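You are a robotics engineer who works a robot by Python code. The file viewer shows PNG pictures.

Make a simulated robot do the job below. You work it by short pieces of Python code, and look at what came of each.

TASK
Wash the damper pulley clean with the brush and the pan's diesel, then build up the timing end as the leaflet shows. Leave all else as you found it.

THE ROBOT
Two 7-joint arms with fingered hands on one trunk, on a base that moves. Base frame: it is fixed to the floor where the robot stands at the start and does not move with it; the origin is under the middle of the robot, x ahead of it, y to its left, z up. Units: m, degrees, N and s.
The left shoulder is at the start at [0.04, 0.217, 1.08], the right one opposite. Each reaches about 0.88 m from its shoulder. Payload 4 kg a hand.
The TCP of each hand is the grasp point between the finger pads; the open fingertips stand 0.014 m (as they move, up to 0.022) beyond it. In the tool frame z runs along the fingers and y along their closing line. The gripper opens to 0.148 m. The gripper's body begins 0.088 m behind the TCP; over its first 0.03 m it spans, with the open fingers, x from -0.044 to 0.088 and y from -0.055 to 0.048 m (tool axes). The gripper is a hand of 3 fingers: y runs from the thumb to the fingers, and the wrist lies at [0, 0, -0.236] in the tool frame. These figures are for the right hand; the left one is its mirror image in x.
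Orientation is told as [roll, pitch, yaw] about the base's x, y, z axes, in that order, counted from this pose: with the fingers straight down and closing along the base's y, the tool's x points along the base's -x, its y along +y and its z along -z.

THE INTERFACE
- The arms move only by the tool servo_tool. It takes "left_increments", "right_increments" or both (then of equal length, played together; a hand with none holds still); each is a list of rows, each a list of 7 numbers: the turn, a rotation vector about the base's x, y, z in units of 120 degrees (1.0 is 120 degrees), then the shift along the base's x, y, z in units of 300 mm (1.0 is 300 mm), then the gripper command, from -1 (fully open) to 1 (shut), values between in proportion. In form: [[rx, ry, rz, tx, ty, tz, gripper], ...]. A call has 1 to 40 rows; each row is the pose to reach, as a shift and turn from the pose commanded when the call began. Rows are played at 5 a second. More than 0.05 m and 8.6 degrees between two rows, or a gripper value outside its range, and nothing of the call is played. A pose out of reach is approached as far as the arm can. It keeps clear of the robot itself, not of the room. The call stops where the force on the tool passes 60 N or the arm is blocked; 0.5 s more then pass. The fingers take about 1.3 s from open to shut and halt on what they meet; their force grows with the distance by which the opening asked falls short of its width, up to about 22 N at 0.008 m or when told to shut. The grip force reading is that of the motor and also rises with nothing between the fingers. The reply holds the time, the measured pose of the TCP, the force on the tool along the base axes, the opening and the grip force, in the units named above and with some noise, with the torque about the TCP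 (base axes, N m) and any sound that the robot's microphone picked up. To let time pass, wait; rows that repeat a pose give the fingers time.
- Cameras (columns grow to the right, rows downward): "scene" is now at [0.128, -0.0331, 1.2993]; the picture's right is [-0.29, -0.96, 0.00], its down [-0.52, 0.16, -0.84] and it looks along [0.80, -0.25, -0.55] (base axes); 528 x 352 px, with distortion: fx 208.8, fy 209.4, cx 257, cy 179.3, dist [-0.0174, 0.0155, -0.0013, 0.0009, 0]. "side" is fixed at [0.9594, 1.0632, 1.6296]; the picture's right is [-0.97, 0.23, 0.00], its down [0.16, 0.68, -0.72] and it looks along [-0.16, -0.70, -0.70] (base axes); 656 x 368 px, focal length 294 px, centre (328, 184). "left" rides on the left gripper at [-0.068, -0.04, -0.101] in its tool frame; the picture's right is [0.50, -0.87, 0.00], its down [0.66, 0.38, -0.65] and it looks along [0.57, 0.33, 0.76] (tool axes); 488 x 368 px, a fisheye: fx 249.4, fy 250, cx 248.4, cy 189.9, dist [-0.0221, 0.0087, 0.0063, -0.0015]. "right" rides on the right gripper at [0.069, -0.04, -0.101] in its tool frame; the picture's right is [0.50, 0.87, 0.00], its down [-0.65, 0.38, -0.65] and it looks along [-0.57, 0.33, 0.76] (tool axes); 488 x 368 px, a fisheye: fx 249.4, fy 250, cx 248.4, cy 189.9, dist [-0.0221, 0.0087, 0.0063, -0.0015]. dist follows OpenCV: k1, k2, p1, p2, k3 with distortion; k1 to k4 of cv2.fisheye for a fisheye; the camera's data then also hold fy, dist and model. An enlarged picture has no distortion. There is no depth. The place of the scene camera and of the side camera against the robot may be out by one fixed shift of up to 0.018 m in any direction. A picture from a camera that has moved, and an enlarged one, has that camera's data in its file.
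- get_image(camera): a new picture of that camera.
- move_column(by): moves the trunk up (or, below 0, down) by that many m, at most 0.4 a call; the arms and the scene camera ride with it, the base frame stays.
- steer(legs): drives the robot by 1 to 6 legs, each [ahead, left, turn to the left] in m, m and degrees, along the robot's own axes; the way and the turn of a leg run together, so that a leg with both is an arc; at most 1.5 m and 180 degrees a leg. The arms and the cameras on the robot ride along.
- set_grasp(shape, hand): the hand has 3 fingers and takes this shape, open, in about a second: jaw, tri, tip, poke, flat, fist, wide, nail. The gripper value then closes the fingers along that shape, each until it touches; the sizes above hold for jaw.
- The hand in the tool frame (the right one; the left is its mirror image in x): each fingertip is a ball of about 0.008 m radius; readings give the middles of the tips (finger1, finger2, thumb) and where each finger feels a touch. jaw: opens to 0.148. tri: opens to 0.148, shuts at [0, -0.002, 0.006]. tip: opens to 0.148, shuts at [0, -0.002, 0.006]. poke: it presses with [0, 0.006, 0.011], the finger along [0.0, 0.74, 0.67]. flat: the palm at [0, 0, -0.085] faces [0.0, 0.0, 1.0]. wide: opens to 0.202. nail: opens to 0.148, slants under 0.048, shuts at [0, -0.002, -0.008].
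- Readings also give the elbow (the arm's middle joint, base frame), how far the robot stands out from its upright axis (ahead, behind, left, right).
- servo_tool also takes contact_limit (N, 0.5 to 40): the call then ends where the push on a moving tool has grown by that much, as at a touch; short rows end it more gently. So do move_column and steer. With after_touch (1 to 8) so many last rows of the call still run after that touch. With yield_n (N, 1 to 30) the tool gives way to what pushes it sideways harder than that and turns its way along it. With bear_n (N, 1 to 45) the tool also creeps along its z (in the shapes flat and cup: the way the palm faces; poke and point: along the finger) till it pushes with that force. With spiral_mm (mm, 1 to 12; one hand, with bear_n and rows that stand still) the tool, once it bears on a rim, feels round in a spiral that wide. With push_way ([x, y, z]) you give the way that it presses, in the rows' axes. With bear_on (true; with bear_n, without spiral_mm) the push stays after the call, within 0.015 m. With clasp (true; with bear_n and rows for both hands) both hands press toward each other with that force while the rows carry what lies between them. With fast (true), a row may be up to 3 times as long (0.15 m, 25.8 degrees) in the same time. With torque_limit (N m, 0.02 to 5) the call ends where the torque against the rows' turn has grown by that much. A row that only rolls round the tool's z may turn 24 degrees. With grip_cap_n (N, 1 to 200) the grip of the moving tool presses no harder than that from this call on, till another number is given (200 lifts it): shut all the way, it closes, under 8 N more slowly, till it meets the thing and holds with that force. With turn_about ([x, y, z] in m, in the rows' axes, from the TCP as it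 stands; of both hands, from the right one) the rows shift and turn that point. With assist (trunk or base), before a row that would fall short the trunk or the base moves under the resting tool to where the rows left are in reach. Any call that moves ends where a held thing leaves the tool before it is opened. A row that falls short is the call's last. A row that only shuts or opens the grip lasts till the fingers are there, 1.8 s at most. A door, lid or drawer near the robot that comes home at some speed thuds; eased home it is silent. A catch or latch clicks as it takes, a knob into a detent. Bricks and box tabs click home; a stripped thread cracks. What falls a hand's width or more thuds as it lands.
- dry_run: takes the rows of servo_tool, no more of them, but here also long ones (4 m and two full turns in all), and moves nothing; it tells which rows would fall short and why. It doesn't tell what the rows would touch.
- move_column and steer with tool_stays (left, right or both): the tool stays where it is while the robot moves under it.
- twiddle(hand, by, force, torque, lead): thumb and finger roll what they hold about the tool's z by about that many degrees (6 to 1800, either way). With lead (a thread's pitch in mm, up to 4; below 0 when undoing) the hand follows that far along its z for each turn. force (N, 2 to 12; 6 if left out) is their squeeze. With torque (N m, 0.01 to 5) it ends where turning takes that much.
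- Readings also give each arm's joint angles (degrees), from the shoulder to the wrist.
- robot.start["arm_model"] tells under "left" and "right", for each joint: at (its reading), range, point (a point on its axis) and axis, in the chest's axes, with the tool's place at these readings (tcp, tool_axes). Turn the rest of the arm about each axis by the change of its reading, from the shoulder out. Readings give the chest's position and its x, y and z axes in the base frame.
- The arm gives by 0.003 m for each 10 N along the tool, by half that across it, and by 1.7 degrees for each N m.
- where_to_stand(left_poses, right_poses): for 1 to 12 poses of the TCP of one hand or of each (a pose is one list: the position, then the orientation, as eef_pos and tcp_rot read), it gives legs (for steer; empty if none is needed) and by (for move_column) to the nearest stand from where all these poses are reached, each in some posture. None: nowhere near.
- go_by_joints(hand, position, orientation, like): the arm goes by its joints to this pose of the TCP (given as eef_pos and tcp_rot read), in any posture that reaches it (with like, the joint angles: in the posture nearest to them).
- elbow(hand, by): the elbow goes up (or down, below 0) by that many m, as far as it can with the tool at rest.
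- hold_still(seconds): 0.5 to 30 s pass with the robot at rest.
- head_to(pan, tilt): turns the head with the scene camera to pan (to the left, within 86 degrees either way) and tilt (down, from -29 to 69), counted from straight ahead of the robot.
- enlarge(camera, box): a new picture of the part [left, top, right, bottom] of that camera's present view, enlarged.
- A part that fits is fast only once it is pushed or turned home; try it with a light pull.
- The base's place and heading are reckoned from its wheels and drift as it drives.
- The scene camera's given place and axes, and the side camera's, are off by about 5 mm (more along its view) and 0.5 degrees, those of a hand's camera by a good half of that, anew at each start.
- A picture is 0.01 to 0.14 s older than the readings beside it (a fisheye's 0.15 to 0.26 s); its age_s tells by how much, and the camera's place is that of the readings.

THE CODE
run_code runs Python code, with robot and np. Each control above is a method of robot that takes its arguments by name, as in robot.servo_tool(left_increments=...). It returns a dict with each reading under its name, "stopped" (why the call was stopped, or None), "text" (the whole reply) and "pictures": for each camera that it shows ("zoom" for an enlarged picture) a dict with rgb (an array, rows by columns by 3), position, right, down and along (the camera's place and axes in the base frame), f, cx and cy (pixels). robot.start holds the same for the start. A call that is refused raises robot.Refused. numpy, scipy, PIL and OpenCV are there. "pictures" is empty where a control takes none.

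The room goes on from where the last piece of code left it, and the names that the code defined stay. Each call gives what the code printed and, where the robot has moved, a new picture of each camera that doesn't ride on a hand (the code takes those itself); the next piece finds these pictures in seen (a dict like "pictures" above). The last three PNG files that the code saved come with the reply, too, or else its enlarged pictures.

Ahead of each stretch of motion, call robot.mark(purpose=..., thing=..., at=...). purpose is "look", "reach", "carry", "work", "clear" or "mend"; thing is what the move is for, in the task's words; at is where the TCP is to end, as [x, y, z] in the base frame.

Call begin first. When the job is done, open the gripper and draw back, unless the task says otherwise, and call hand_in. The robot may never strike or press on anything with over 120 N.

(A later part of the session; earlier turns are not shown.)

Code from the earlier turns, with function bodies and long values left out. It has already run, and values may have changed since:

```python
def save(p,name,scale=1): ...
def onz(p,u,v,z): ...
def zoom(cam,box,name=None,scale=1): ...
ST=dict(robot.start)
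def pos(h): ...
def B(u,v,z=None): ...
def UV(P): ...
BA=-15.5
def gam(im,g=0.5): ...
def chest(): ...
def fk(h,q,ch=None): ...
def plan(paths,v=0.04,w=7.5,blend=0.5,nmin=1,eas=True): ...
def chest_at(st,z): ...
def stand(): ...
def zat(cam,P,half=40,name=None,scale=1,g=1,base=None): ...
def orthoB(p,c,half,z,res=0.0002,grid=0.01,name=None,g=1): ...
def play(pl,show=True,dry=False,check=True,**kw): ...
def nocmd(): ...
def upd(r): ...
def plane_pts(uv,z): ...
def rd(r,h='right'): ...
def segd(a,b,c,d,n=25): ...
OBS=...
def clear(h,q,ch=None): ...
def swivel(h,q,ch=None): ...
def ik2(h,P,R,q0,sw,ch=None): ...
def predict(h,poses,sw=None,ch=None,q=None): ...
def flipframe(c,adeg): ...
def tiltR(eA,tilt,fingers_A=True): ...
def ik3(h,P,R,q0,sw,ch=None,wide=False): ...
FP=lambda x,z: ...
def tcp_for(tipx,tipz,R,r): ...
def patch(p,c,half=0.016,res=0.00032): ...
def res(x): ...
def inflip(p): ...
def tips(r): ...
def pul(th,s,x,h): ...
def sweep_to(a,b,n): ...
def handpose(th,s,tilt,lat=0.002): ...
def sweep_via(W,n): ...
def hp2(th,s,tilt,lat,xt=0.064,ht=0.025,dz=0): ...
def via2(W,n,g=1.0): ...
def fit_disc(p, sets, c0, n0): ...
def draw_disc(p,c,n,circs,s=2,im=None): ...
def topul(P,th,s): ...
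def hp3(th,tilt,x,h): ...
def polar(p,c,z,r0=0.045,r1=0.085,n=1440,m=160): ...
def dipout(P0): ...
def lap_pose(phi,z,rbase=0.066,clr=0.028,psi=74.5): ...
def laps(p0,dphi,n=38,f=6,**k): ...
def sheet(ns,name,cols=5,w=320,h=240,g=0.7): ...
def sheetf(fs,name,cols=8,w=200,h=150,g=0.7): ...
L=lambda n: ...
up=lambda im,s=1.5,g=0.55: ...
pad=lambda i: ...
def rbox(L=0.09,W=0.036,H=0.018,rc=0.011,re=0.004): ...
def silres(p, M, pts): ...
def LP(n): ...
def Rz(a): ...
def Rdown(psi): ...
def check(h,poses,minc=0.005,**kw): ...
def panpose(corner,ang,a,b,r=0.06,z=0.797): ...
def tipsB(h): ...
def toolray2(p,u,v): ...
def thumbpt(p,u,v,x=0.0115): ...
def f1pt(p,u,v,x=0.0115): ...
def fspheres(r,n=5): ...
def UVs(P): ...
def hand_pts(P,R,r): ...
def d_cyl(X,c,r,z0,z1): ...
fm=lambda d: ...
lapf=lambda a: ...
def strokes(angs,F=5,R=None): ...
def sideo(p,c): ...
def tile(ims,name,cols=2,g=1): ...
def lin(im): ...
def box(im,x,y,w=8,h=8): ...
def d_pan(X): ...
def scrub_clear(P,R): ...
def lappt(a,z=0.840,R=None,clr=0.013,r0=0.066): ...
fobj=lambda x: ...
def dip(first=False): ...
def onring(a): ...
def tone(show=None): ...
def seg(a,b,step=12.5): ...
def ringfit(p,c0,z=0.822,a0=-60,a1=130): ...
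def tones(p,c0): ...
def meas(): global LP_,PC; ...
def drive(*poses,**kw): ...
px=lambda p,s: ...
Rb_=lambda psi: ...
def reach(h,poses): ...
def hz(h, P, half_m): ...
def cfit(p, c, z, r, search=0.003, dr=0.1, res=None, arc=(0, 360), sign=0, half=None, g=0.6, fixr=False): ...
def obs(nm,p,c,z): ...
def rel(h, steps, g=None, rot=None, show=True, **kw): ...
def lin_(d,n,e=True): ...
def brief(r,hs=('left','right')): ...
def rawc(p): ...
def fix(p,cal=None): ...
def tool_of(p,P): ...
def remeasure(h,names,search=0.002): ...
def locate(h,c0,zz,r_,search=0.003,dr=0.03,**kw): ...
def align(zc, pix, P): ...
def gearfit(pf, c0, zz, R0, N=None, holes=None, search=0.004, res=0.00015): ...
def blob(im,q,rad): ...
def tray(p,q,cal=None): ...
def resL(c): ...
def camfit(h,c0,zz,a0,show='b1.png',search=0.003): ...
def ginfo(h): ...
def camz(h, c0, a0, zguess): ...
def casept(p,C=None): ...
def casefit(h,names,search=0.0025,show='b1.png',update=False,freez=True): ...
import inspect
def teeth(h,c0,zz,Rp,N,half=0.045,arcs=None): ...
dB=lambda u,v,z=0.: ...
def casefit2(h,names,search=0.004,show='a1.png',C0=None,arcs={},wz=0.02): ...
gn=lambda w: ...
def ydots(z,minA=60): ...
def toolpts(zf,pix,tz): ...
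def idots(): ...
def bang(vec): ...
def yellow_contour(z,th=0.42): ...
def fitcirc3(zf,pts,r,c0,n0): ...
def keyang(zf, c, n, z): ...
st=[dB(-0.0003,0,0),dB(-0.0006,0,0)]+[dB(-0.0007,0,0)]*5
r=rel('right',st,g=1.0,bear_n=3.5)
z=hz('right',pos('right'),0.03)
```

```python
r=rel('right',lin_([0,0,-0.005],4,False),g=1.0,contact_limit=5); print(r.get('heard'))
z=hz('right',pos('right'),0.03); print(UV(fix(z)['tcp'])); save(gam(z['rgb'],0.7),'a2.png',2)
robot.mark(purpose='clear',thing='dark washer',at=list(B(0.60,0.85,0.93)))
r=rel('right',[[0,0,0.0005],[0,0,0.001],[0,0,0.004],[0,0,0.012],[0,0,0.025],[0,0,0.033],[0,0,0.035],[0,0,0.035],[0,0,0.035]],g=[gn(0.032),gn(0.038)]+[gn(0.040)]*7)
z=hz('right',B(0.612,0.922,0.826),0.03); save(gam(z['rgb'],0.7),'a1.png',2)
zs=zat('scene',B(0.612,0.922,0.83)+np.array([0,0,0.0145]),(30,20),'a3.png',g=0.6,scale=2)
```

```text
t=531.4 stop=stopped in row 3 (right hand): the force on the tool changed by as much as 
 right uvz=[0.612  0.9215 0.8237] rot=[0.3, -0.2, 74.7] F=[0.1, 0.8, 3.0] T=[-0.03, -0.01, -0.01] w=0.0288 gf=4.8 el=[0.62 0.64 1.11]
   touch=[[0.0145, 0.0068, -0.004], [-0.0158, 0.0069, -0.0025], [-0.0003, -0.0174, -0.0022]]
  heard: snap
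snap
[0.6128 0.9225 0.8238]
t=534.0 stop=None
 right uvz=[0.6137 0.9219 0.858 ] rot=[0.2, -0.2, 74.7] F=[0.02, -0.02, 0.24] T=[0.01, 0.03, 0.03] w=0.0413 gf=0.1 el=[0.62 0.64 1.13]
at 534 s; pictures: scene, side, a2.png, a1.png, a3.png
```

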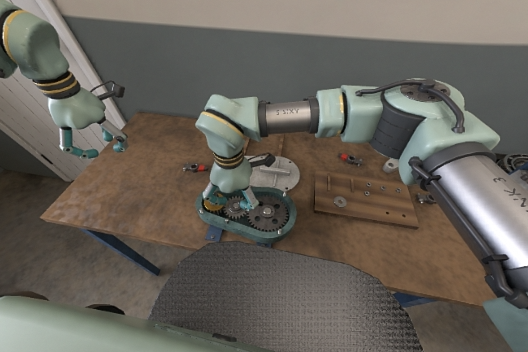

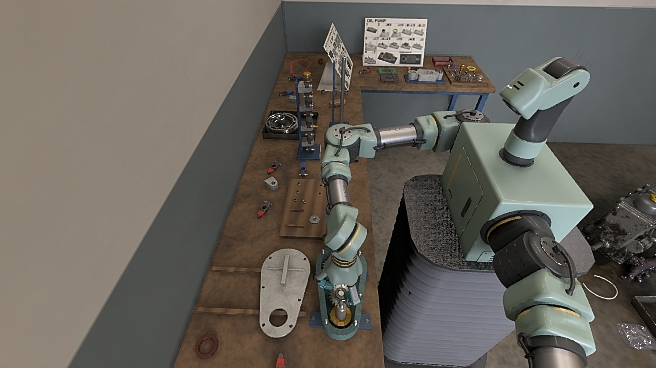

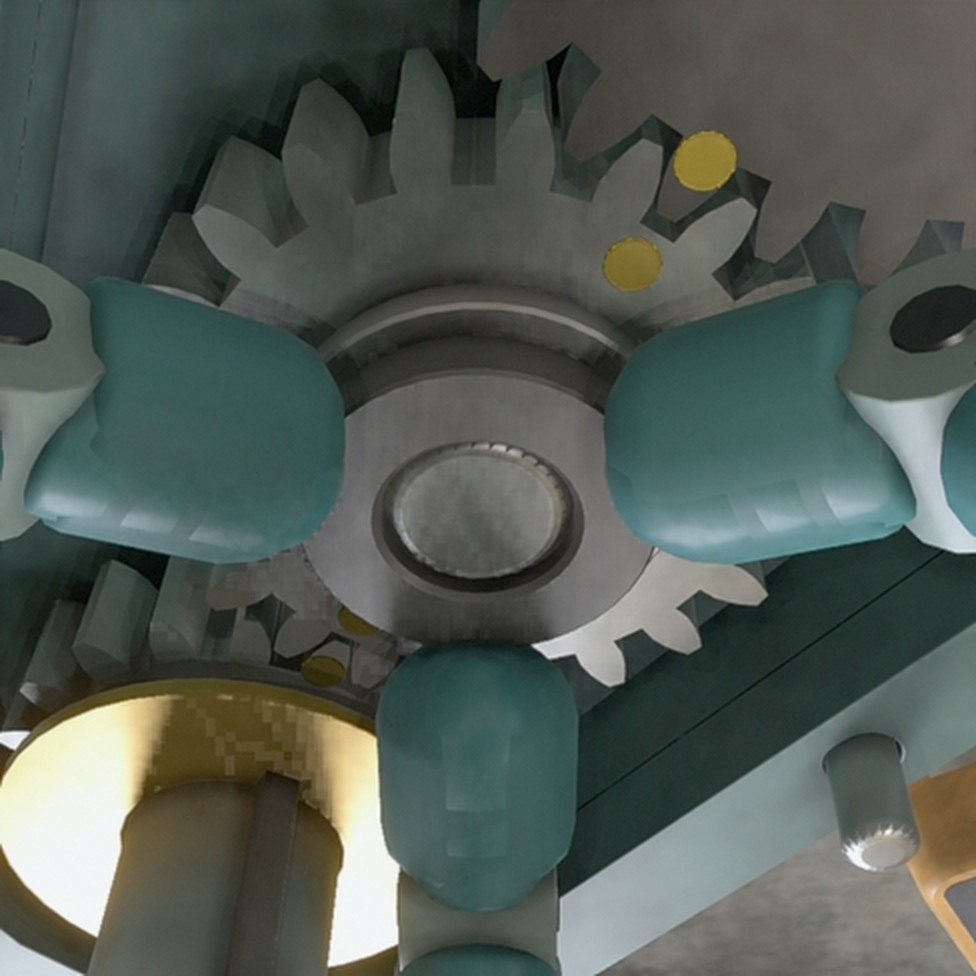

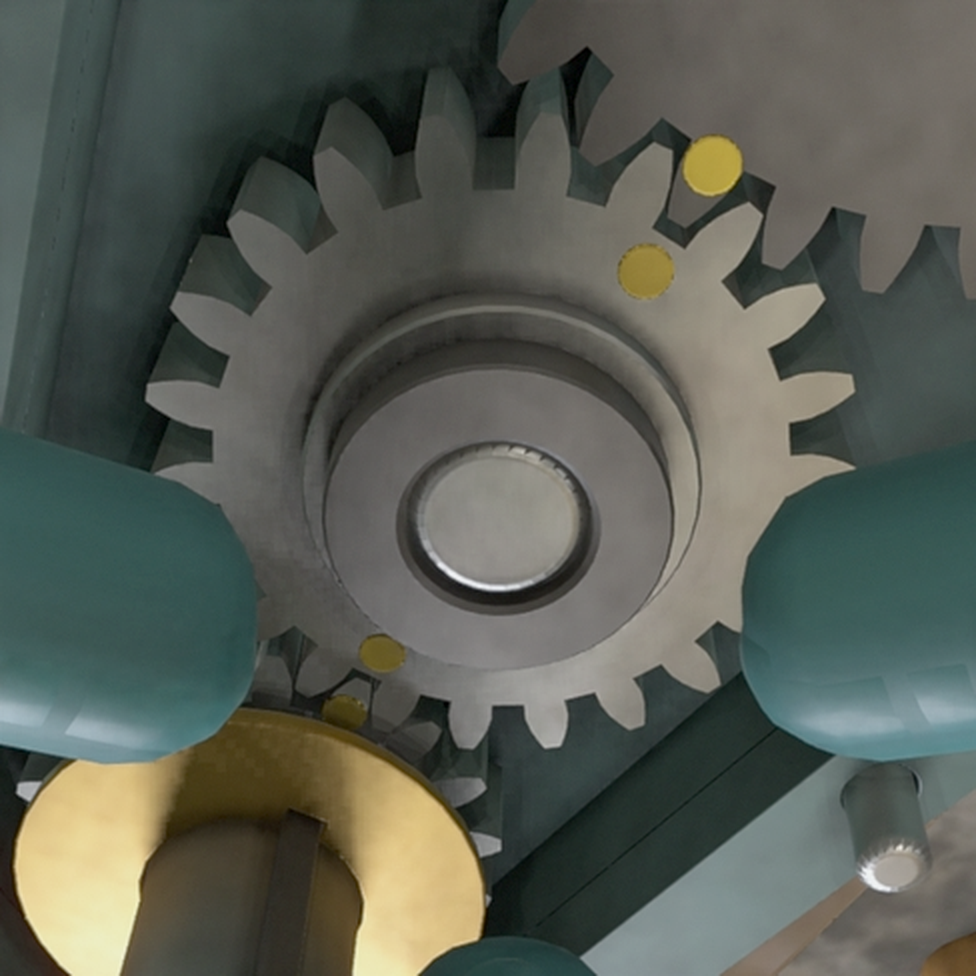

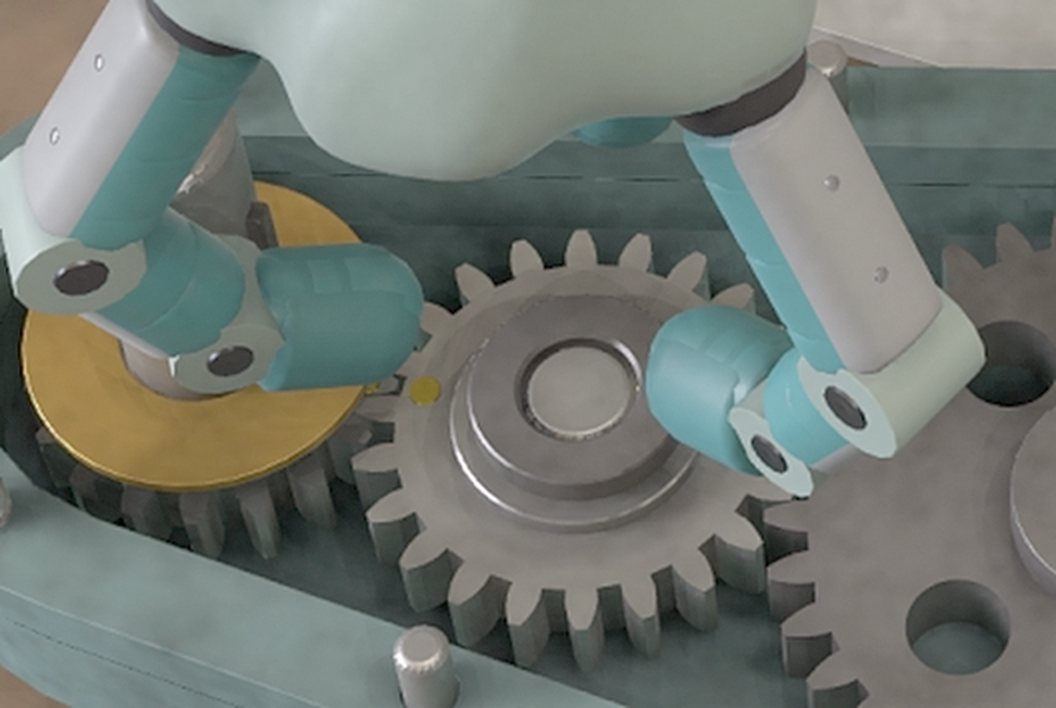

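```python
b=robot.get_image(camera='side')['pictures']['side']
z1=zat('side',B(0.9,-0.70,0.776),(40,24),'a1.png',g=0.7,scale=2,base=b)
z2=zat('side',B(0.5,-0.70,0.80),(70,40),'a2.png',g=0.7,scale=2,base=b)
save(orthoB(z1,(0.88,-0.70),(0.2,0.25),0.778,res=0.0005,grid=0.05,g=0.7),'a3.png')
print(OBS); print(ST['stands out'],ST['robot x, y, heading'],ST['chest position'],ST['trunk travel left (down, up)'])
```

```text
{'pole': (array([ 0.6013, -0.1668,  0.77  ]), array([ 0.6013, -0.1668,  1.138 ]), 0.011), 'strip': (array([ 0.6408, -0.1777,  0.77  ]), array([ 0.6408, -0.1777,  1.135 ]), 0.013), 'pattern': (array([ 0.8003, -0.0144,  0.77  ]), array([ 0.8003, -0.0144,  1.12  ]), 0.052), 'leafL': (array([ 0.4657, -0.5173,  0.78  ]), array([ 0.6028, -0.5729,  1.042 ]), 0.003), 'leafT': (array([ 0.6028, -0.5729,  1.042 ]), array([ 0.4589, -0.946 ,  1.048 ]), 0.003), 'leaf2': (array([ 0.4333, -0.6079,  0.78  ]), array([ 0.5667, -0.6657,  1.044 ]), 0.003)}
[0.5, 0.276, 0.638, 0.276] [0.4288, 0.6983, -16.3] [0.4326, 0.6952, 1.1384] [-0.31, 0.195]
at 534 s; pictures: a1.png, a2.png, a3.png
```

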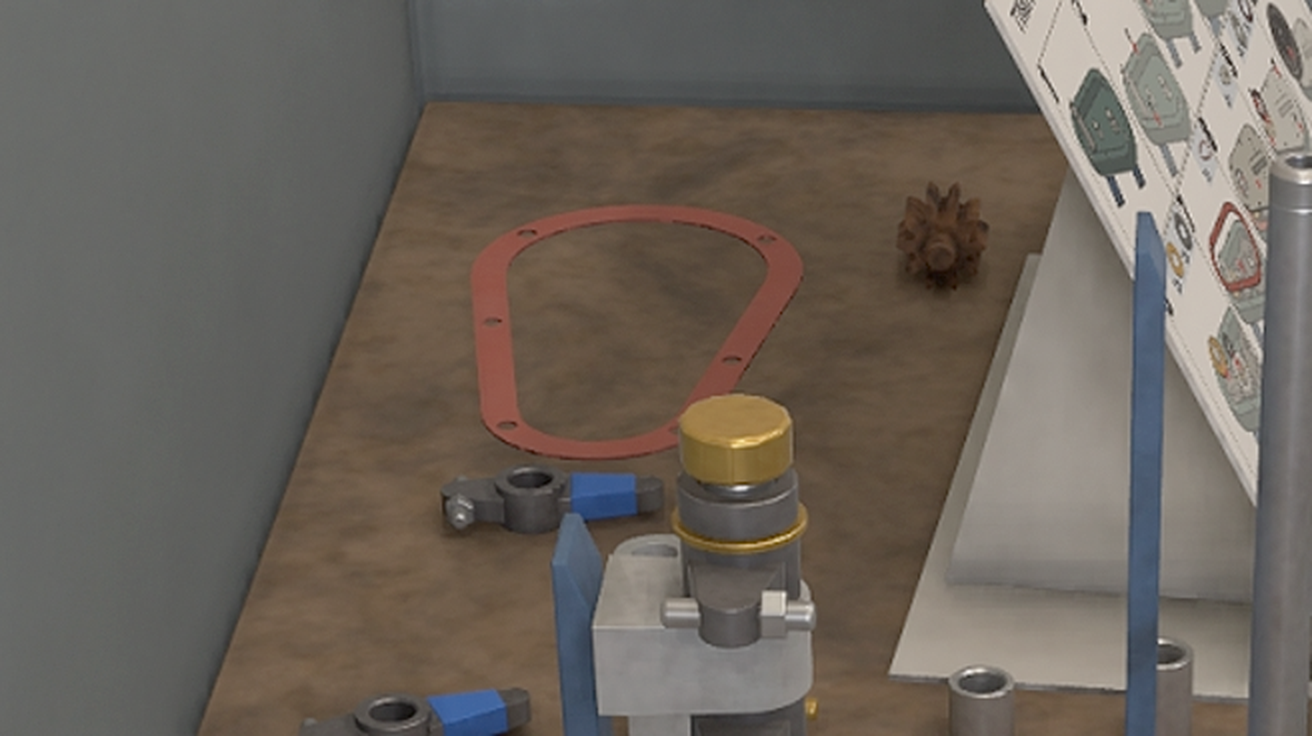

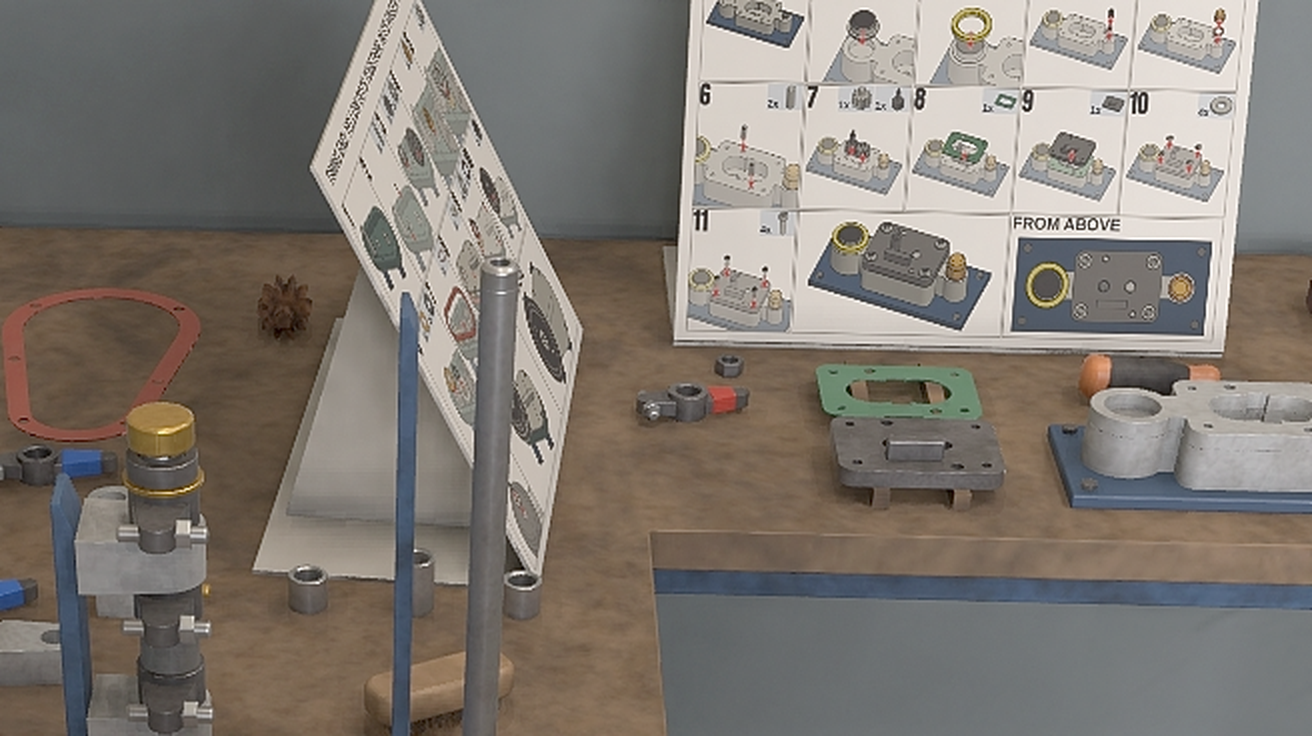

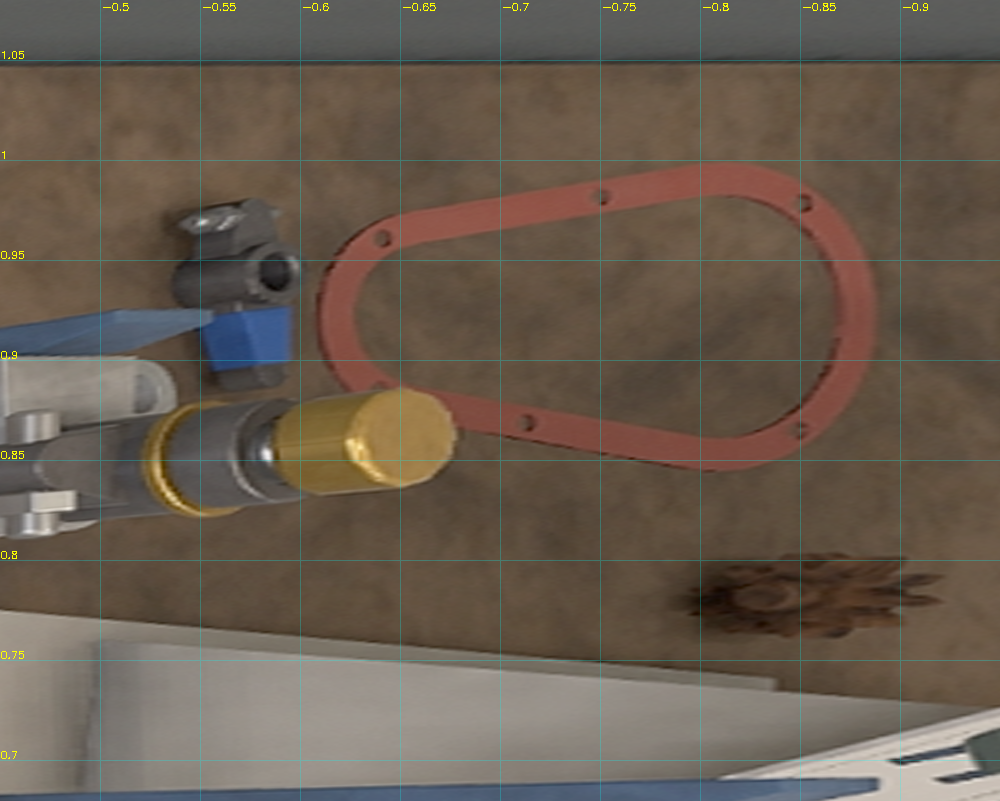

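```python
z=zoom('side',[340,130,640,368]); save(gam(z['rgb'],0.6),'a1.png',2)
a=robot.get_image(camera='scene')['pictures']['scene']
# top plate outline from scene and side
ims=[]
for zz in (0.70,0.76,0.82):
    ims.append(np.concatenate([orthoB(a,(0.3,0.79),(0.3,0.36),zz,res=0.0012,grid=0.1,g=0.6),orthoB(b,(0.3,0.79),(0.3,0.36),zz,res=0.0012,grid=0.1,g=0.6)],0))
tile(ims,'a2.png',3)
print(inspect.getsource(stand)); stand()
```

```text
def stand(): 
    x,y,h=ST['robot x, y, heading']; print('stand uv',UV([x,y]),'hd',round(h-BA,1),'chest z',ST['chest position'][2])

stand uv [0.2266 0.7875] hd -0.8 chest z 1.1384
at 534 s; pictures: a1.png, a2.png
```

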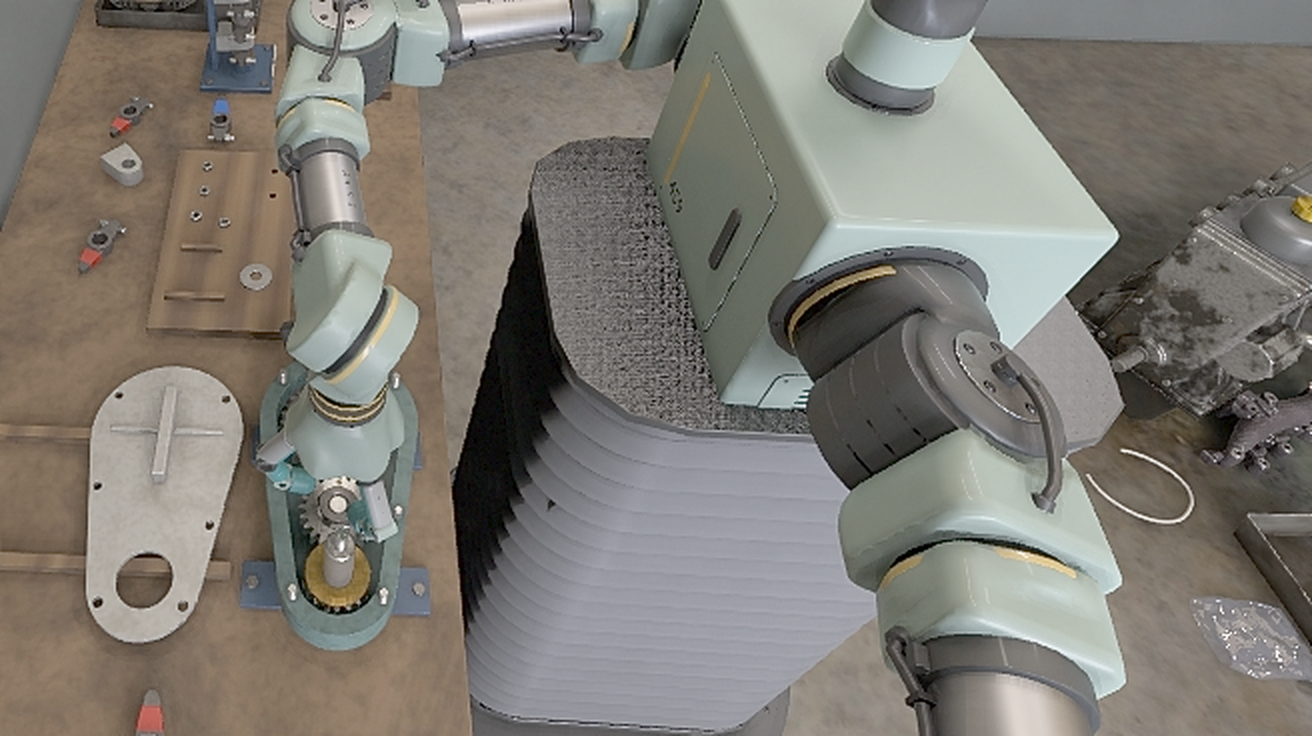

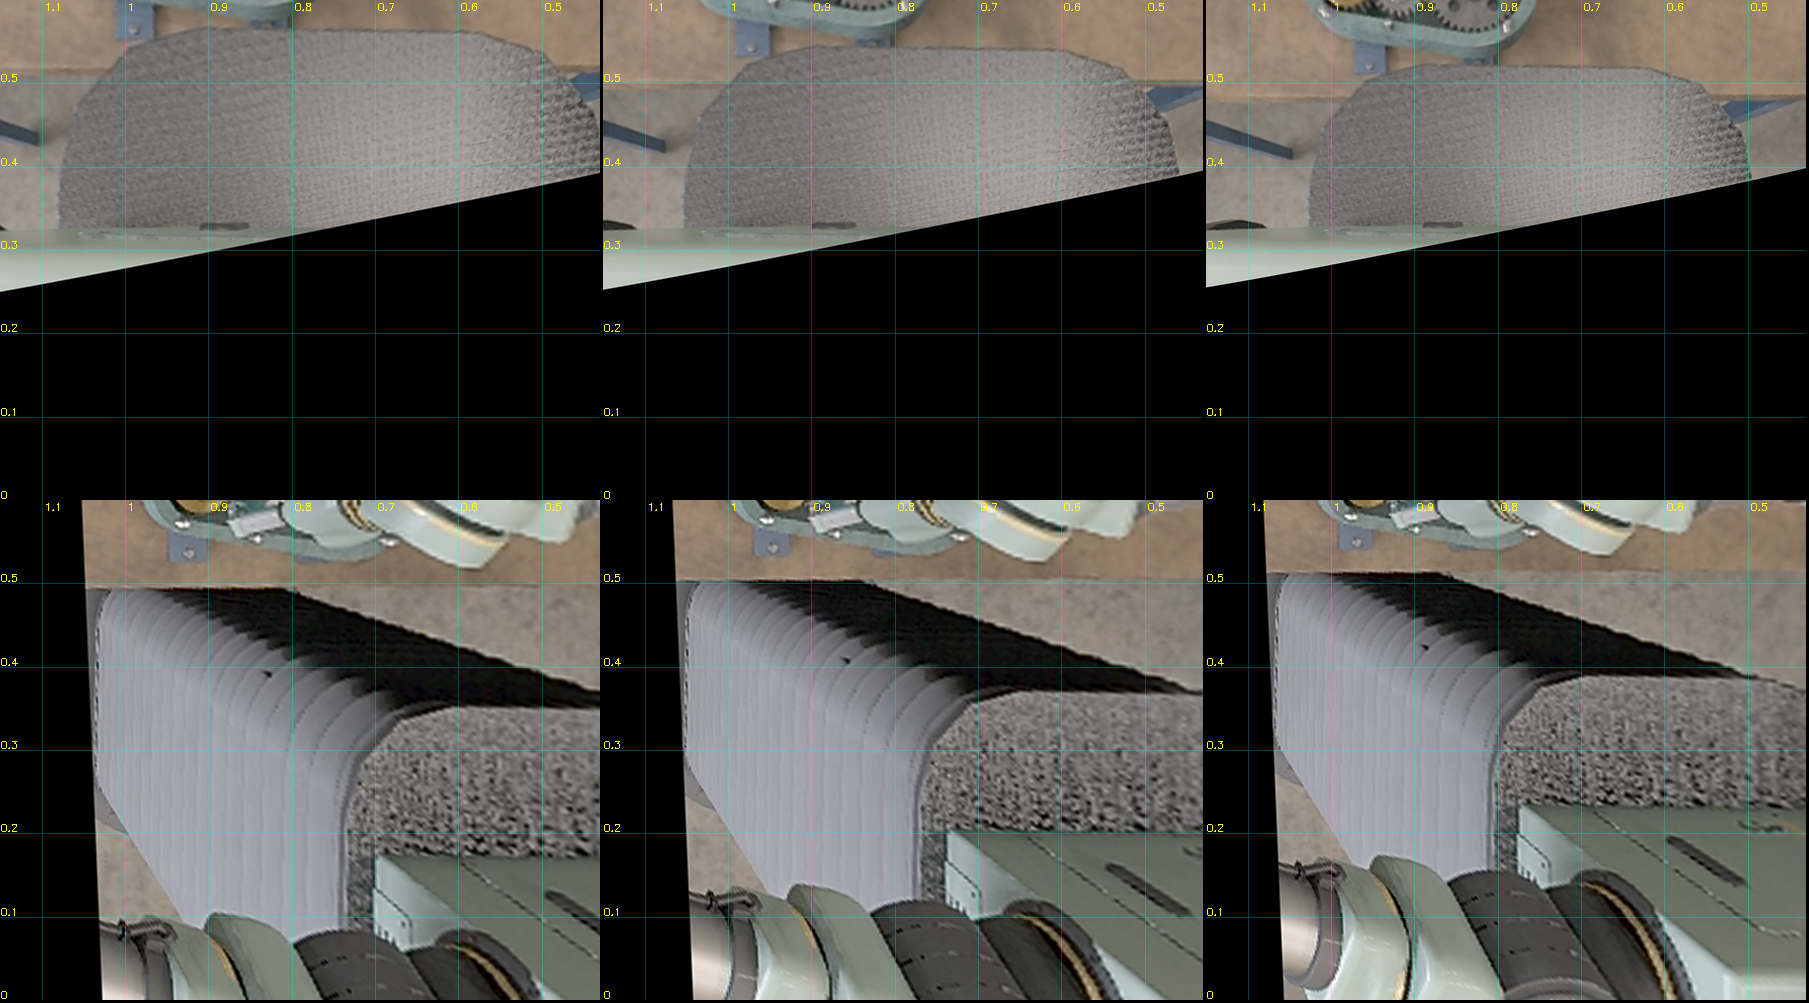

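```python
z2=zat('side',B(0.5,-0.70,0.80),(70,40),None,base=b)
for nm,q in (('corner',(650,532)),('edge',(1300,545)),('nut',(729,368))):
    P=onz(z2,q[0]/2,q[1]/2,0.7755 if nm!='nut' else 0.781); print(nm,UV(P))
def cha(u,v,hd,z):
    P=B(u,v,0); a=hd+BA; return chest_at([P[0]+0.004*np.cos(np.radians(a)),P[1]+0.004*np.sin(np.radians(a)),a],z)
print(chest()[0],chest()[1].round(2))
qR=np.array(ST['right_joint angles']); print(qR,swivel('right',qR))
for hd in (30,45):
  for zc_ in (1.14,1.22):
    ch=cha(0.24,-0.22,hd,zc_)
    for sw in (0,30,55,80):
        q0=np.array([70,90,-90,60,-120,90,-30.])
        q,e=ik2('right',B(0.865,-0.735,0.762),Rb_(79.4),q0,sw,ch); pts=fk('right',q,ch)[2]
        print(hd,zc_,sw,q.round(0),'e %.3f'%e,'sw %.0f'%swivel('right',q,ch),'el',UV(pts[3]).round(2),clear('right',q,ch))
```

```text
corner [ 0.509  -0.4872  0.7755]
edge [ 0.0672 -0.4862  0.7755]
nut [ 0.4404 -0.7474  0.781 ]
[0.4326 0.6952 1.1384] [[ 0.96  0.28  0.  ]
 [-0.28  0.96  0.  ]
 [-0.   -0.    1.  ]]
[  89.4   -8.   -97.4   91.7 -121.2   98.9   68.4] 5.523686405567537
30 1.14 0 [  11.   77.  -16.   49. -124.   93.  -76.] e 0.000 sw 0 el [ 0.6  -0.67  1.06] (np.float64(-0.043), 'elbow-leafT')
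30 1.14 30 [ 66.  84. -99.  49. -90.  75. -71.] e 0.000 sw 30 el [ 0.62 -0.67  1.11] (np.float64(-0.034), 'elbow-leafT')
30 1.14 55 [ 100.   80. -147.   49.  -72.   67.  -73.] e 0.000 sw 46 el [ 0.63 -0.66  1.13] (np.float64(-0.016), 'elbow-leafT')
30 1.14 80 [  99.   80. -147.   48.  -71.   67.  -73.] e 0.001 sw 46 el [ 0.63 -0.65  1.13] (np.float64(-0.016), 'elbow-leafT')
30 1.22 0 [  23.   68.  -30.   33. -121.   83.  -81.] e 0.000 sw 0 el [ 0.62 -0.63  1.09] (np.float64(-0.049), 'elbow-leafT')
30 1.22 30 [ 41.  72. -76.  33. -88.  71. -79.] e 0.000 sw 30 el [ 0.63 -0.63  1.12] (np.float64(-0.026), 'elbow-leafT')
30 1.22 55 [  60.   72. -119.   33.  -58.   64.  -82.] e 0.000 sw 55 el [ 0.65 -0.62  1.14] (np.float64(-0.006), 'elbow-leafT')
30 1.22 80 [  70.   68. -147.   32.  -34.   60.  -87.] e 0.000 sw 75 el [ 0.66 -0.61  1.15] (np.float64(0.006), 'elbow-leafT')
45 1.14 0 [ 125.  113. -128.   51. -124.   93.  -81.] e 0.000 sw 0 el [ 0.6  -0.65  1.06] (np.float64(-0.044), 'elbow-leafT')
45 1.14 30 [  98.  105. -131.   51.  -91.   75.  -76.] e 0.000 sw 30 el [ 0.62 -0.65  1.11] (np.float64(-0.033), 'elbow-leafT')
45 1.14 55 [  63.  100. -119.   51.  -61.   62.  -79.] e 0.000 sw 55 el [ 0.65 -0.63  1.14] (np.float64(-0.003), 'elbow-leafT')
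45 1.14 80 [  0.  98. -81.  51. -28.  55. -91.] e 0.000 sw 80 el [ 0.68 -0.6   1.16] (np.float64(0.02), 'elbow-leafT')
45 1.22 0 [ -31.   66.   28.   36. -121.   83.  -85.] e 0.000 sw 0 el [ 0.63 -0.62  1.09] (np.float64(-0.05), 'elbow-leafT')
45 1.22 30 [-38.  74.   5.  36. -88.  70. -82.] e 0.000 sw 30 el [ 0.64 -0.62  1.13] (np.float64(-0.023), 'elbow-leafT')
45 1.22 55 [-33.  80. -24.  36. -59.  62. -85.] e 0.000 sw 55 el [ 0.66 -0.61  1.15] (np.float64(-0.0), 'elbow-leafT')
45 1.22 80 [ 10.  84. -91.  36. -27.  57. -94.] e 0.000 sw 80 el [ 0.68 -0.59  1.16] (np.float64(0.017), 'elbow-leafT')
at 534 s; pictures: 1372_zoom.png
```

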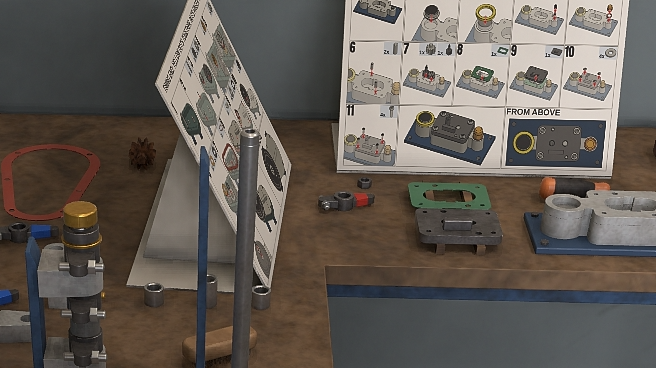

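```python
def supp(hd,d):
    a=np.radians(d-hd); return 0.145*abs(np.cos(a))+0.078*abs(np.sin(a))+0.08
out=[]
for gv,gu in ((-0.66,0.879),(-0.72,0.866)):
  for hd in (-80,-90,-100,-112):
    u=0.505-supp(hd,0)-0.018; v=-0.487+supp(hd,-90)+0.018
    for zc_ in (1.14,1.22,1.28):
        ch=cha(u,v,hd,zc_); best=None
        for sw in (0,25,45,65,85):
            for q0 in (np.array([90,50,-90,50,-120,90,0.]),np.array([40,40,-110,40,-50,60,0.])):
                q,e=ik2('left',B(gu,gv,0.762),Rb_(79.4),q0,sw,ch)
                if e<0.001 and abs(swivel('left',q,ch)-sw)<3: out.append((gv,hd,round(u,3),round(v,3),zc_,sw,q.round(0),UV(fk('left',q,ch)[2][3]).round(2),clear('left',q,ch))); break
for o in out:
    if o[-1][0]>0.012: print(*o)
```

```text
60.  111.] [ 0.83 -0.44  1.16] (np.float64(0.036), 'hand-bench')
-0.66 -80 0.305 -0.233 1.22 0 [  57.   51.  -73.   57. -127.   85.  102.] [ 0.83 -0.4   1.09] (np.float64(0.016), 'upper-leafL')
-0.66 -80 0.305 -0.233 1.22 25 [  73.   51. -109.   57. -100.   68.  109.] [ 0.83 -0.42  1.14] (np.float64(0.036), 'hand-bench')
-0.66 -80 0.305 -0.233 1.22 45 [  84.   46. -135.   57.  -77.   56.  108.] [ 0.82 -0.45  1.17] (np.float64(0.036), 'hand-bench')
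-0.66 -80 0.305 -0.233 1.28 0 [  53.   44.  -72.   44. -124.   77.   98.] [ 0.8  -0.42  1.12] (np.float64(0.031), 'upper-leafT')
-0.66 -80 0.305 -0.233 1.28 25 [  64.   44. -103.   44.  -97.   64.  102.] [ 0.8  -0.44  1.15] (np.float64(0.036), 'hand-bench')
-0.66 -80 0.305 -0.233 1.28 45 [  72.   42. -128.   44.  -74.   55.  102.] [ 0.79 -0.46  1.17] (np.float64(0.036), 'hand-bench')
-0.66 -80 0.305 -0.233 1.28 65 [  77.   38. -147.   44.  -52.   48.   97.] [ 0.78 -0.48  1.19] (np.float64(0.036), 'hand-bench')
-0.66 -90 0.329 -0.244 1.14 25 [  93.   73. -122.   84. -106.   72.  122.] [ 0.89 -0.41  1.13] (np.float64(0.031), 'upper-leafL')
-0.66 -90 0.329 -0.244 1.22 0 [  34.   66.  -50.   75. -133.   86.  111.] [ 0.87 -0.4   1.09] (np.float64(0.031), 'upper-leafL')
-0.66 -90 0.329 -0.244 1.22 25 [  67.   69. -102.   75. -108.   65.  121.] [ 0.88 -0.43  1.15] (np.float64(0.036), 'hand-bench')
-0.66 -90 0.329 -0.244 1.22 45 [  90.   63. -140.   75.  -87.   49.  124.] [ 0.86 -0.46  1.2 ] (np.float64(0.036), 'hand-bench')
-0.66 -90 0.329 -0.244 1.28 0 [  31.   59.  -50.   66. -132.   79.  109.] [ 0.85 -0.41  1.12] (np.float64(0.036), 'hand-bench')
-0.66 -90 0.329 -0.244 1.28 25 [  55.   63.  -93.   66. -107.   61.  118.] [ 0.86 -0.44  1.17] (np.float64(0.036), 'hand-bench')
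-0.66 -90 0.329 -0.244 1.28 45 [  73.   60. -127.   66.  -86.   46.  120.] [ 0.85 -0.47  1.2 ] (np.float64(0.036), 'hand-bench')
-0.66 -100 0.305 -0.233 1.14 25 [ 106.   87. -135.   83. -106.   72.  116.] [ 0.86 -0.41  1.13] (np.float64(0.025), 'upper-leafL')
-0.66 -100 0.305 -0.233 1.22 0 [  -0.   70.  -13.   74. -132.   86.  105.] [ 0.84 -0.4   1.09] (np.float64(0.017), 'upper-leafL')
-0.66 -100 0.305 -0.233 1.22 25 [  32.   80.  -66.   74. -107.   66.  115.] [ 0.85 -0.43  1.15] (np.float64(0.036), 'hand-bench')
-0.66 -100 0.305 -0.233 1.22 45 [  88.   78. -138.   74.  -86.   50.  117.] [ 0.84 -0.46  1.2 ] (np.float64(0.036), 'hand-bench')
-0.66 -100 0.305 -0.233 1.28 0 [   6.   64.  -22.   64. -131.   79.  103.] [ 0.82 -0.41  1.12] (np.float64(0.036), 'hand-bench')
-0.66 -100 0.305 -0.233 1.28 25 [  27.   73.  -64.   64. -107.   61.  112.] [ 0.84 -0.44  1.17] (np.float64(0.036), 'hand-bench')
-0.66 -100 0.305 -0.233 1.28 45 [  59.   73. -112.   64.  -85.   47.  114.] [ 0.83 -0.48  1.2 ] (np.float64(0.036), 'hand-bench')
-0.66 -100 0.305 -0.233 1.28 65 [  79.   68. -147.   64.  -59.   35.  108.] [ 0.81 -0.51  1.23] (np.float64(0.036), 'hand-bench')
-0.66 -112 0.28 -0.225 1.14 25 [  89.  105. -118.   79. -104.   72.  107.] [ 0.83 -0.42  1.13] (np.float64(0.021), 'upper-leafL')
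-0.66 -112 0.28 -0.225 1.14 45 [ 40. 102. -87.  79. -82.  55. 108.] [ 0.82 -0.45  1.18] (np.float64(0.036), 'hand-bench')
-0.66 -112 0.28 -0.225 1.14 65 [ -6. 105. -59.  79. -55.  41. 100.] [ 0.79 -0.5   1.21] (np.float64(0.036), 'hand-bench')
-0.66 -112 0.28 -0.225 1.14 85 [-34. 112. -49.  79. -19.  33.  78.] [ 0.76 -0.55  1.23] (np.float64(0.036), 'hand-bench')
-0.66 -112 0.28 -0.225 1.22 45 [  96.   94. -147.   70.  -81.   50.  107.] [ 0.81 -0.47  1.19] (np.float64(0.036), 'hand-bench')
-0.66 -112 0.28 -0.225 1.22 65 [-39.  95. -28.  70. -56.  38. 100.] [ 0.79 -0.51  1.22] (np.float64(0.036), 'hand-bench')
-0.66 -112 0.28 -0.225 1.22 85 [-63. 105. -21.  70. -18.  31.  79.] [ 0.77 -0.56  1.23] (np.float64(0.036), 'hand-bench')
-0.66 -112 0.28 -0.225 1.28 0 [ -25.   62.   15.   60. -130.   78.   95.] [ 0.79 -0.42  1.12] (np.float64(0.022), 'upper-leafT')
-0.66 -112 0.28 -0.225 1.28 25 [ -27.   72.   -6.   60. -104.   61.  102.] [ 0.8  -0.45  1.16] (np.float64(0.036), 'hand-bench')
-0.66 -112 0.28 -0.225 1.28 45 [-14.  80. -37.  60. -82.  48. 103.] [ 0.8  -0.48  1.2 ] (np.float64(0.036), 'hand-bench')
-0.66 -112 0.28 -0.225 1.28 65 [  44.   83. -113.   60.  -54.   37.   96.] [ 0.78 -0.52  1.22] (np.float64(0.036), 'hand-bench')
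-0.72 -80 0.305 -0.233 1.14 45 [  92.   40. -138.   50.  -73.   67.  102.] [ 0.79 -0.48  1.13] (np.float64(0.023), 'upper-leafT')
-0.72 -80 0.305 -0.233 1.22 25 [  72.   37. -108.   35.  -94.   73.   97.] [ 0.77 -0.48  1.12] (np.float64(0.02), 'upper-leafT')
-0.72 -80 0.305 -0.233 1.22 45 [  78.   35. -131.   35.  -71.   66.   96.] [ 0.77 -0.5   1.14] (np.float64(0.033), 'elbow-leafT')
-0.72 -90 0.329 -0.244 1.14 25 [  88.   64. -118.   72. -102.   73.  118.] [ 0.86 -0.47  1.12] (np.float64(0.02), 'upper-leafL')
-0.72 -90 0.329 -0.244 1.14 45 [ 103.   57. -147.   72.  -80.   59.  118.] [ 0.84 -0.5   1.16] (np.float64(0.036), 'hand-bench')
-0.72 -90 0.329 -0.244 1.22 0 [  50.   58.  -65.   62. -129.   85.  108.] [ 0.84 -0.46  1.09] (np.float64(0.021), 'upper-leafT')
-0.72 -90 0.329 -0.244 1.22 25 [  71.   59. -106.   62. -102.   67.  116.] [ 0.85 -0.48  1.14] (np.float64(0.036), 'hand-bench')
-0.72 -90 0.329 -0.244 1.22 45 [  85.   54. -135.   62.  -79.   54.  116.] [ 0.83 -0.51  1.18] (np.float64(0.036), 'hand-bench')
-0.72 -90 0.329 -0.244 1.28 0 [  46.   52.  -64.   50. -126.   78.  105.] [ 0.82 -0.47  1.12] (np.float64(0.036), 'hand-bench')
-0.72 -90 0.329 -0.244 1.28 25 [  61.   53.  -99.   50. -100.   63.  111.] [ 0.82 -0.49  1.16] (np.float64(0.036), 'hand-bench')
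-0.72 -90 0.329 -0.244 1.28 45 [  72.   50. -126.   50.  -77.   52.  111.] [ 0.81 -0.52  1.18] (np.float64(0.036), 'hand-bench')
-0.72 -90 0.329 -0.244 1.28 65 [  78.   45. -147.   50.  -54.   44.  105.] [ 0.8  -0.54  1.2 ] (np.float64(0.036), 'hand-bench')
-0.72 -100 0.305 -0.233 1.14 25 [  87.   78. -116.   72. -102.   73.  113.] [ 0.84 -0.47  1.12] (np.float64(0.018), 'upper-leafT')
-0.72 -100 0.305 -0.233 1.22 25 [  57.   72.  -90.   62. -102.   67.  111.] [ 0.83 -0.48  1.14] (np.float64(0.036), 'hand-bench')
-0.72 -100 0.305 -0.233 1.22 45 [  82.   69. -132.   62.  -79.   54.  111.] [ 0.81 -0.51  1.18] (np.float64(0.036), 'hand-bench')
-0.72 -100 0.305 -0.233 1.28 0 [  29.   60.  -44.   50. -126.   78.  100.] [ 0.8  -0.48  1.12] (np.float64(0.031), 'upper-leafT')
-0.72 -100 0.305 -0.233 1.28 25 [  47.   65.  -82.   50. -100.   63.  106.] [ 0.8  -0.5   1.16] (np.float64(0.036), 'hand-bench')
-0.72 -100 0.305 -0.233 1.28 45 [  63.   63. -116.   50.  -76.   52.  106.] [ 0.79 -0.52  1.18] (np.float64(0.036), 'hand-bench')
-0.72 -100 0.305 -0.233 1.28 65 [  74.   59. -145.   50.  -49.   44.   99.] [ 0.78 -0.55  1.2 ] (np.float64(0.036), 'hand-bench')
-0.72 -112 0.28 -0.225 1.14 25 [ 100.   95. -129.   69. -101.   74.  105.] [ 0.81 -0.47  1.12] (np.float64(0.014), 'upper-leafT')
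-0.72 -112 0.28 -0.225 1.14 45 [ -7.  97. -40.  69. -78.  59. 105.] [ 0.8  -0.5   1.16] (np.float64(0.036), 'hand-bench')
-0.72 -112 0.28 -0.225 1.14 65 [-36. 105. -29.  69. -51.  47.  97.] [ 0.77 -0.54  1.19] (np.float64(0.036), 'hand-bench')
-0.72 -112 0.28 -0.225 1.14 85 [-51. 114. -32.  69. -19.  41.  80.] [ 0.74 -0.58  1.21] (np.float64(0.036), 'hand-bench')
-0.72 -112 0.28 -0.225 1.22 25 [ -11.   80.  -21.   59. -101.   68.  103.] [ 0.79 -0.49  1.14] (np.float64(0.036), 'hand-bench')
-0.72 -112 0.28 -0.225 1.22 45 [ 48.  85. -97.  59. -78.  55. 103.] [ 0.79 -0.52  1.18] (np.float64(0.036), 'hand-bench')
-0.72 -112 0.28 -0.225 1.28 0 [  -2.   64.   -8.   47. -125.   77.   93.] [ 0.76 -0.49  1.12] (np.float64(0.014), 'elbow-leaf2')
-0.72 -112 0.28 -0.225 1.28 25 [  7.  72. -40.  47. -98.  64.  98.] [ 0.77 -0.51  1.15] (np.float64(0.036), 'hand-bench')
-0.72 -112 0.28 -0.225 1.28 45 [ 29.  76. -80.  47. -75.  54.  97.] [ 0.77 -0.53  1.18] (np.float64(0.036), 'hand-bench')
-0.72 -112 0.28 -0.225 1.28 65 [  55.   74. -124.   47.  -48.   46.   91.] [ 0.75 -0.56  1.2 ] (np.float64(0.036), 'hand-bench')
at 534 s; pictures: none, as the robot has not moved
```

```python
robot.mark(purpose='reach',thing='gasket',at=list(B(0.866,-0.72,0.762)))
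pl=plan({'right':[(B(0.614,0.915,0.94),Rb_(90),gn(0.04)),(B(0.59,0.66,1.01),Rb_(100),gn(0.034))],
         'left':[(B(0.62,1.12,1.0),Rb_(50),gn(0.04)),(B(0.59,0.94,1.01),Rb_(110),gn(0.032))]})
r=play(pl)
r=upd(robot.move_column(by=0.09)); nocmd(); brief(r); stand()
print(ST['left_joint angles'],ST['right_joint angles'],swivel('left',np.array(ST['left_joint angles'])))
```

```text
t=538.7 stop=None
 right uvz=[0.5875 0.6602 1.0108] rot=[-0.2, -0.3, 84.4] F=[0.0, 0.3, -0.6] T=[-0.01, -0.02, 0.01] w=0.0354 gf=0.1 el=[0.56 0.38 1.24]
 left uvz=[0.5887 0.9397 1.0119] rot=[0.1, -0.2, 94.5] F=[-0.6, 0.0, -0.2] T=[-0.03, 0.01, 0.01] w=0.0336 gf=0.0 el=[0.56 1.21 1.18]
t=540.4 stop=None
 left uvz=[0.5883 0.9403 1.1007] rot=[0.1, -0.2, 94.5] F=[0.2, 0.2, 0.2] T=[-0.01, -0.02, 0.01] w=0.0336 gf=0.0 el=[0.57 1.21 1.26]
 right uvz=[0.5883 0.6604 1.1   ] rot=[-0.1, -0.3, 84.5] F=[-0.4, -0.2, 0.3] T=[-0.02, 0.02, -0.03] w=0.0354 gf=0.1 el=[0.56 0.38 1.33]
stand uv [0.2266 0.7875] hd -0.8 chest z 1.227
[95.8, 40.3, -72.7, 129.5, -119.8, 129.9, 65.7] [107.8, 34.4, -88.4, 127.0, -106.9, 109.7, 46.6] -10.088736717398417
at 540 s; pictures: scene, side
```

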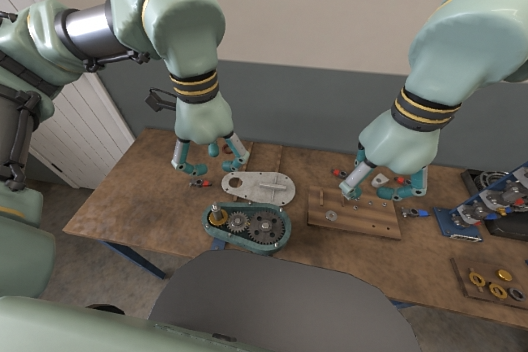

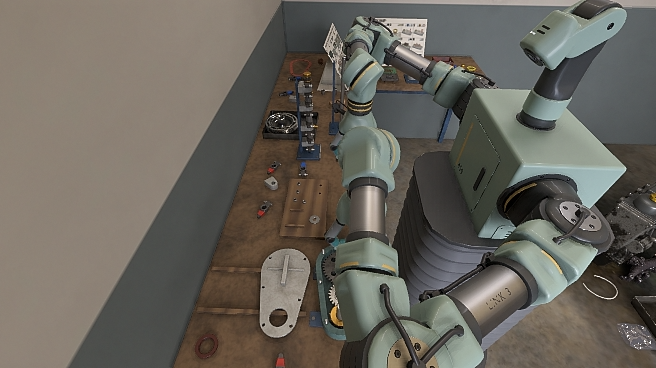

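```python
r=drive((0.19,0.50,-88),(0.205,0.10,-88),(0.315,-0.228,-88))
r=upd(robot.head_to(pan=30,tilt=45))
a=robot.get_image(camera='scene')['pictures']['scene']; save(a['rgb'],'a1.png',3)
```

```text
t=547.3 stop=stopped in leg 1: the robot was blocked (the scanner: something stands in t
 left uvz=[0.6552 0.722  1.102 ] rot=[-0.1, -0.2, 72.5] F=[0.2, 1.4, 0.4] T=[-0.06, -0.02, 0.01] w=0.0336 gf=0.1 el=[0.73 0.98 1.27]
 right uvz=[0.5489 0.4632 1.1015] rot=[0.1, 0.0, 62.6] F=[-0.4, 0.6, 0.3] T=[-0.02, 0.02, 0.0] w=0.0354 gf=0.0 el=[0.42 0.21 1.33]
  the trunk leant on something, up to 16 N | stopped in leg 1: the robot was blocked (the scanner: something stands in the base's way); the commanded pose is now the measured one
stand uv [0.2657 0.7128] hd -22.7 chest z 1.2278
at 549 s; pictures: scene, side, a1.png
```

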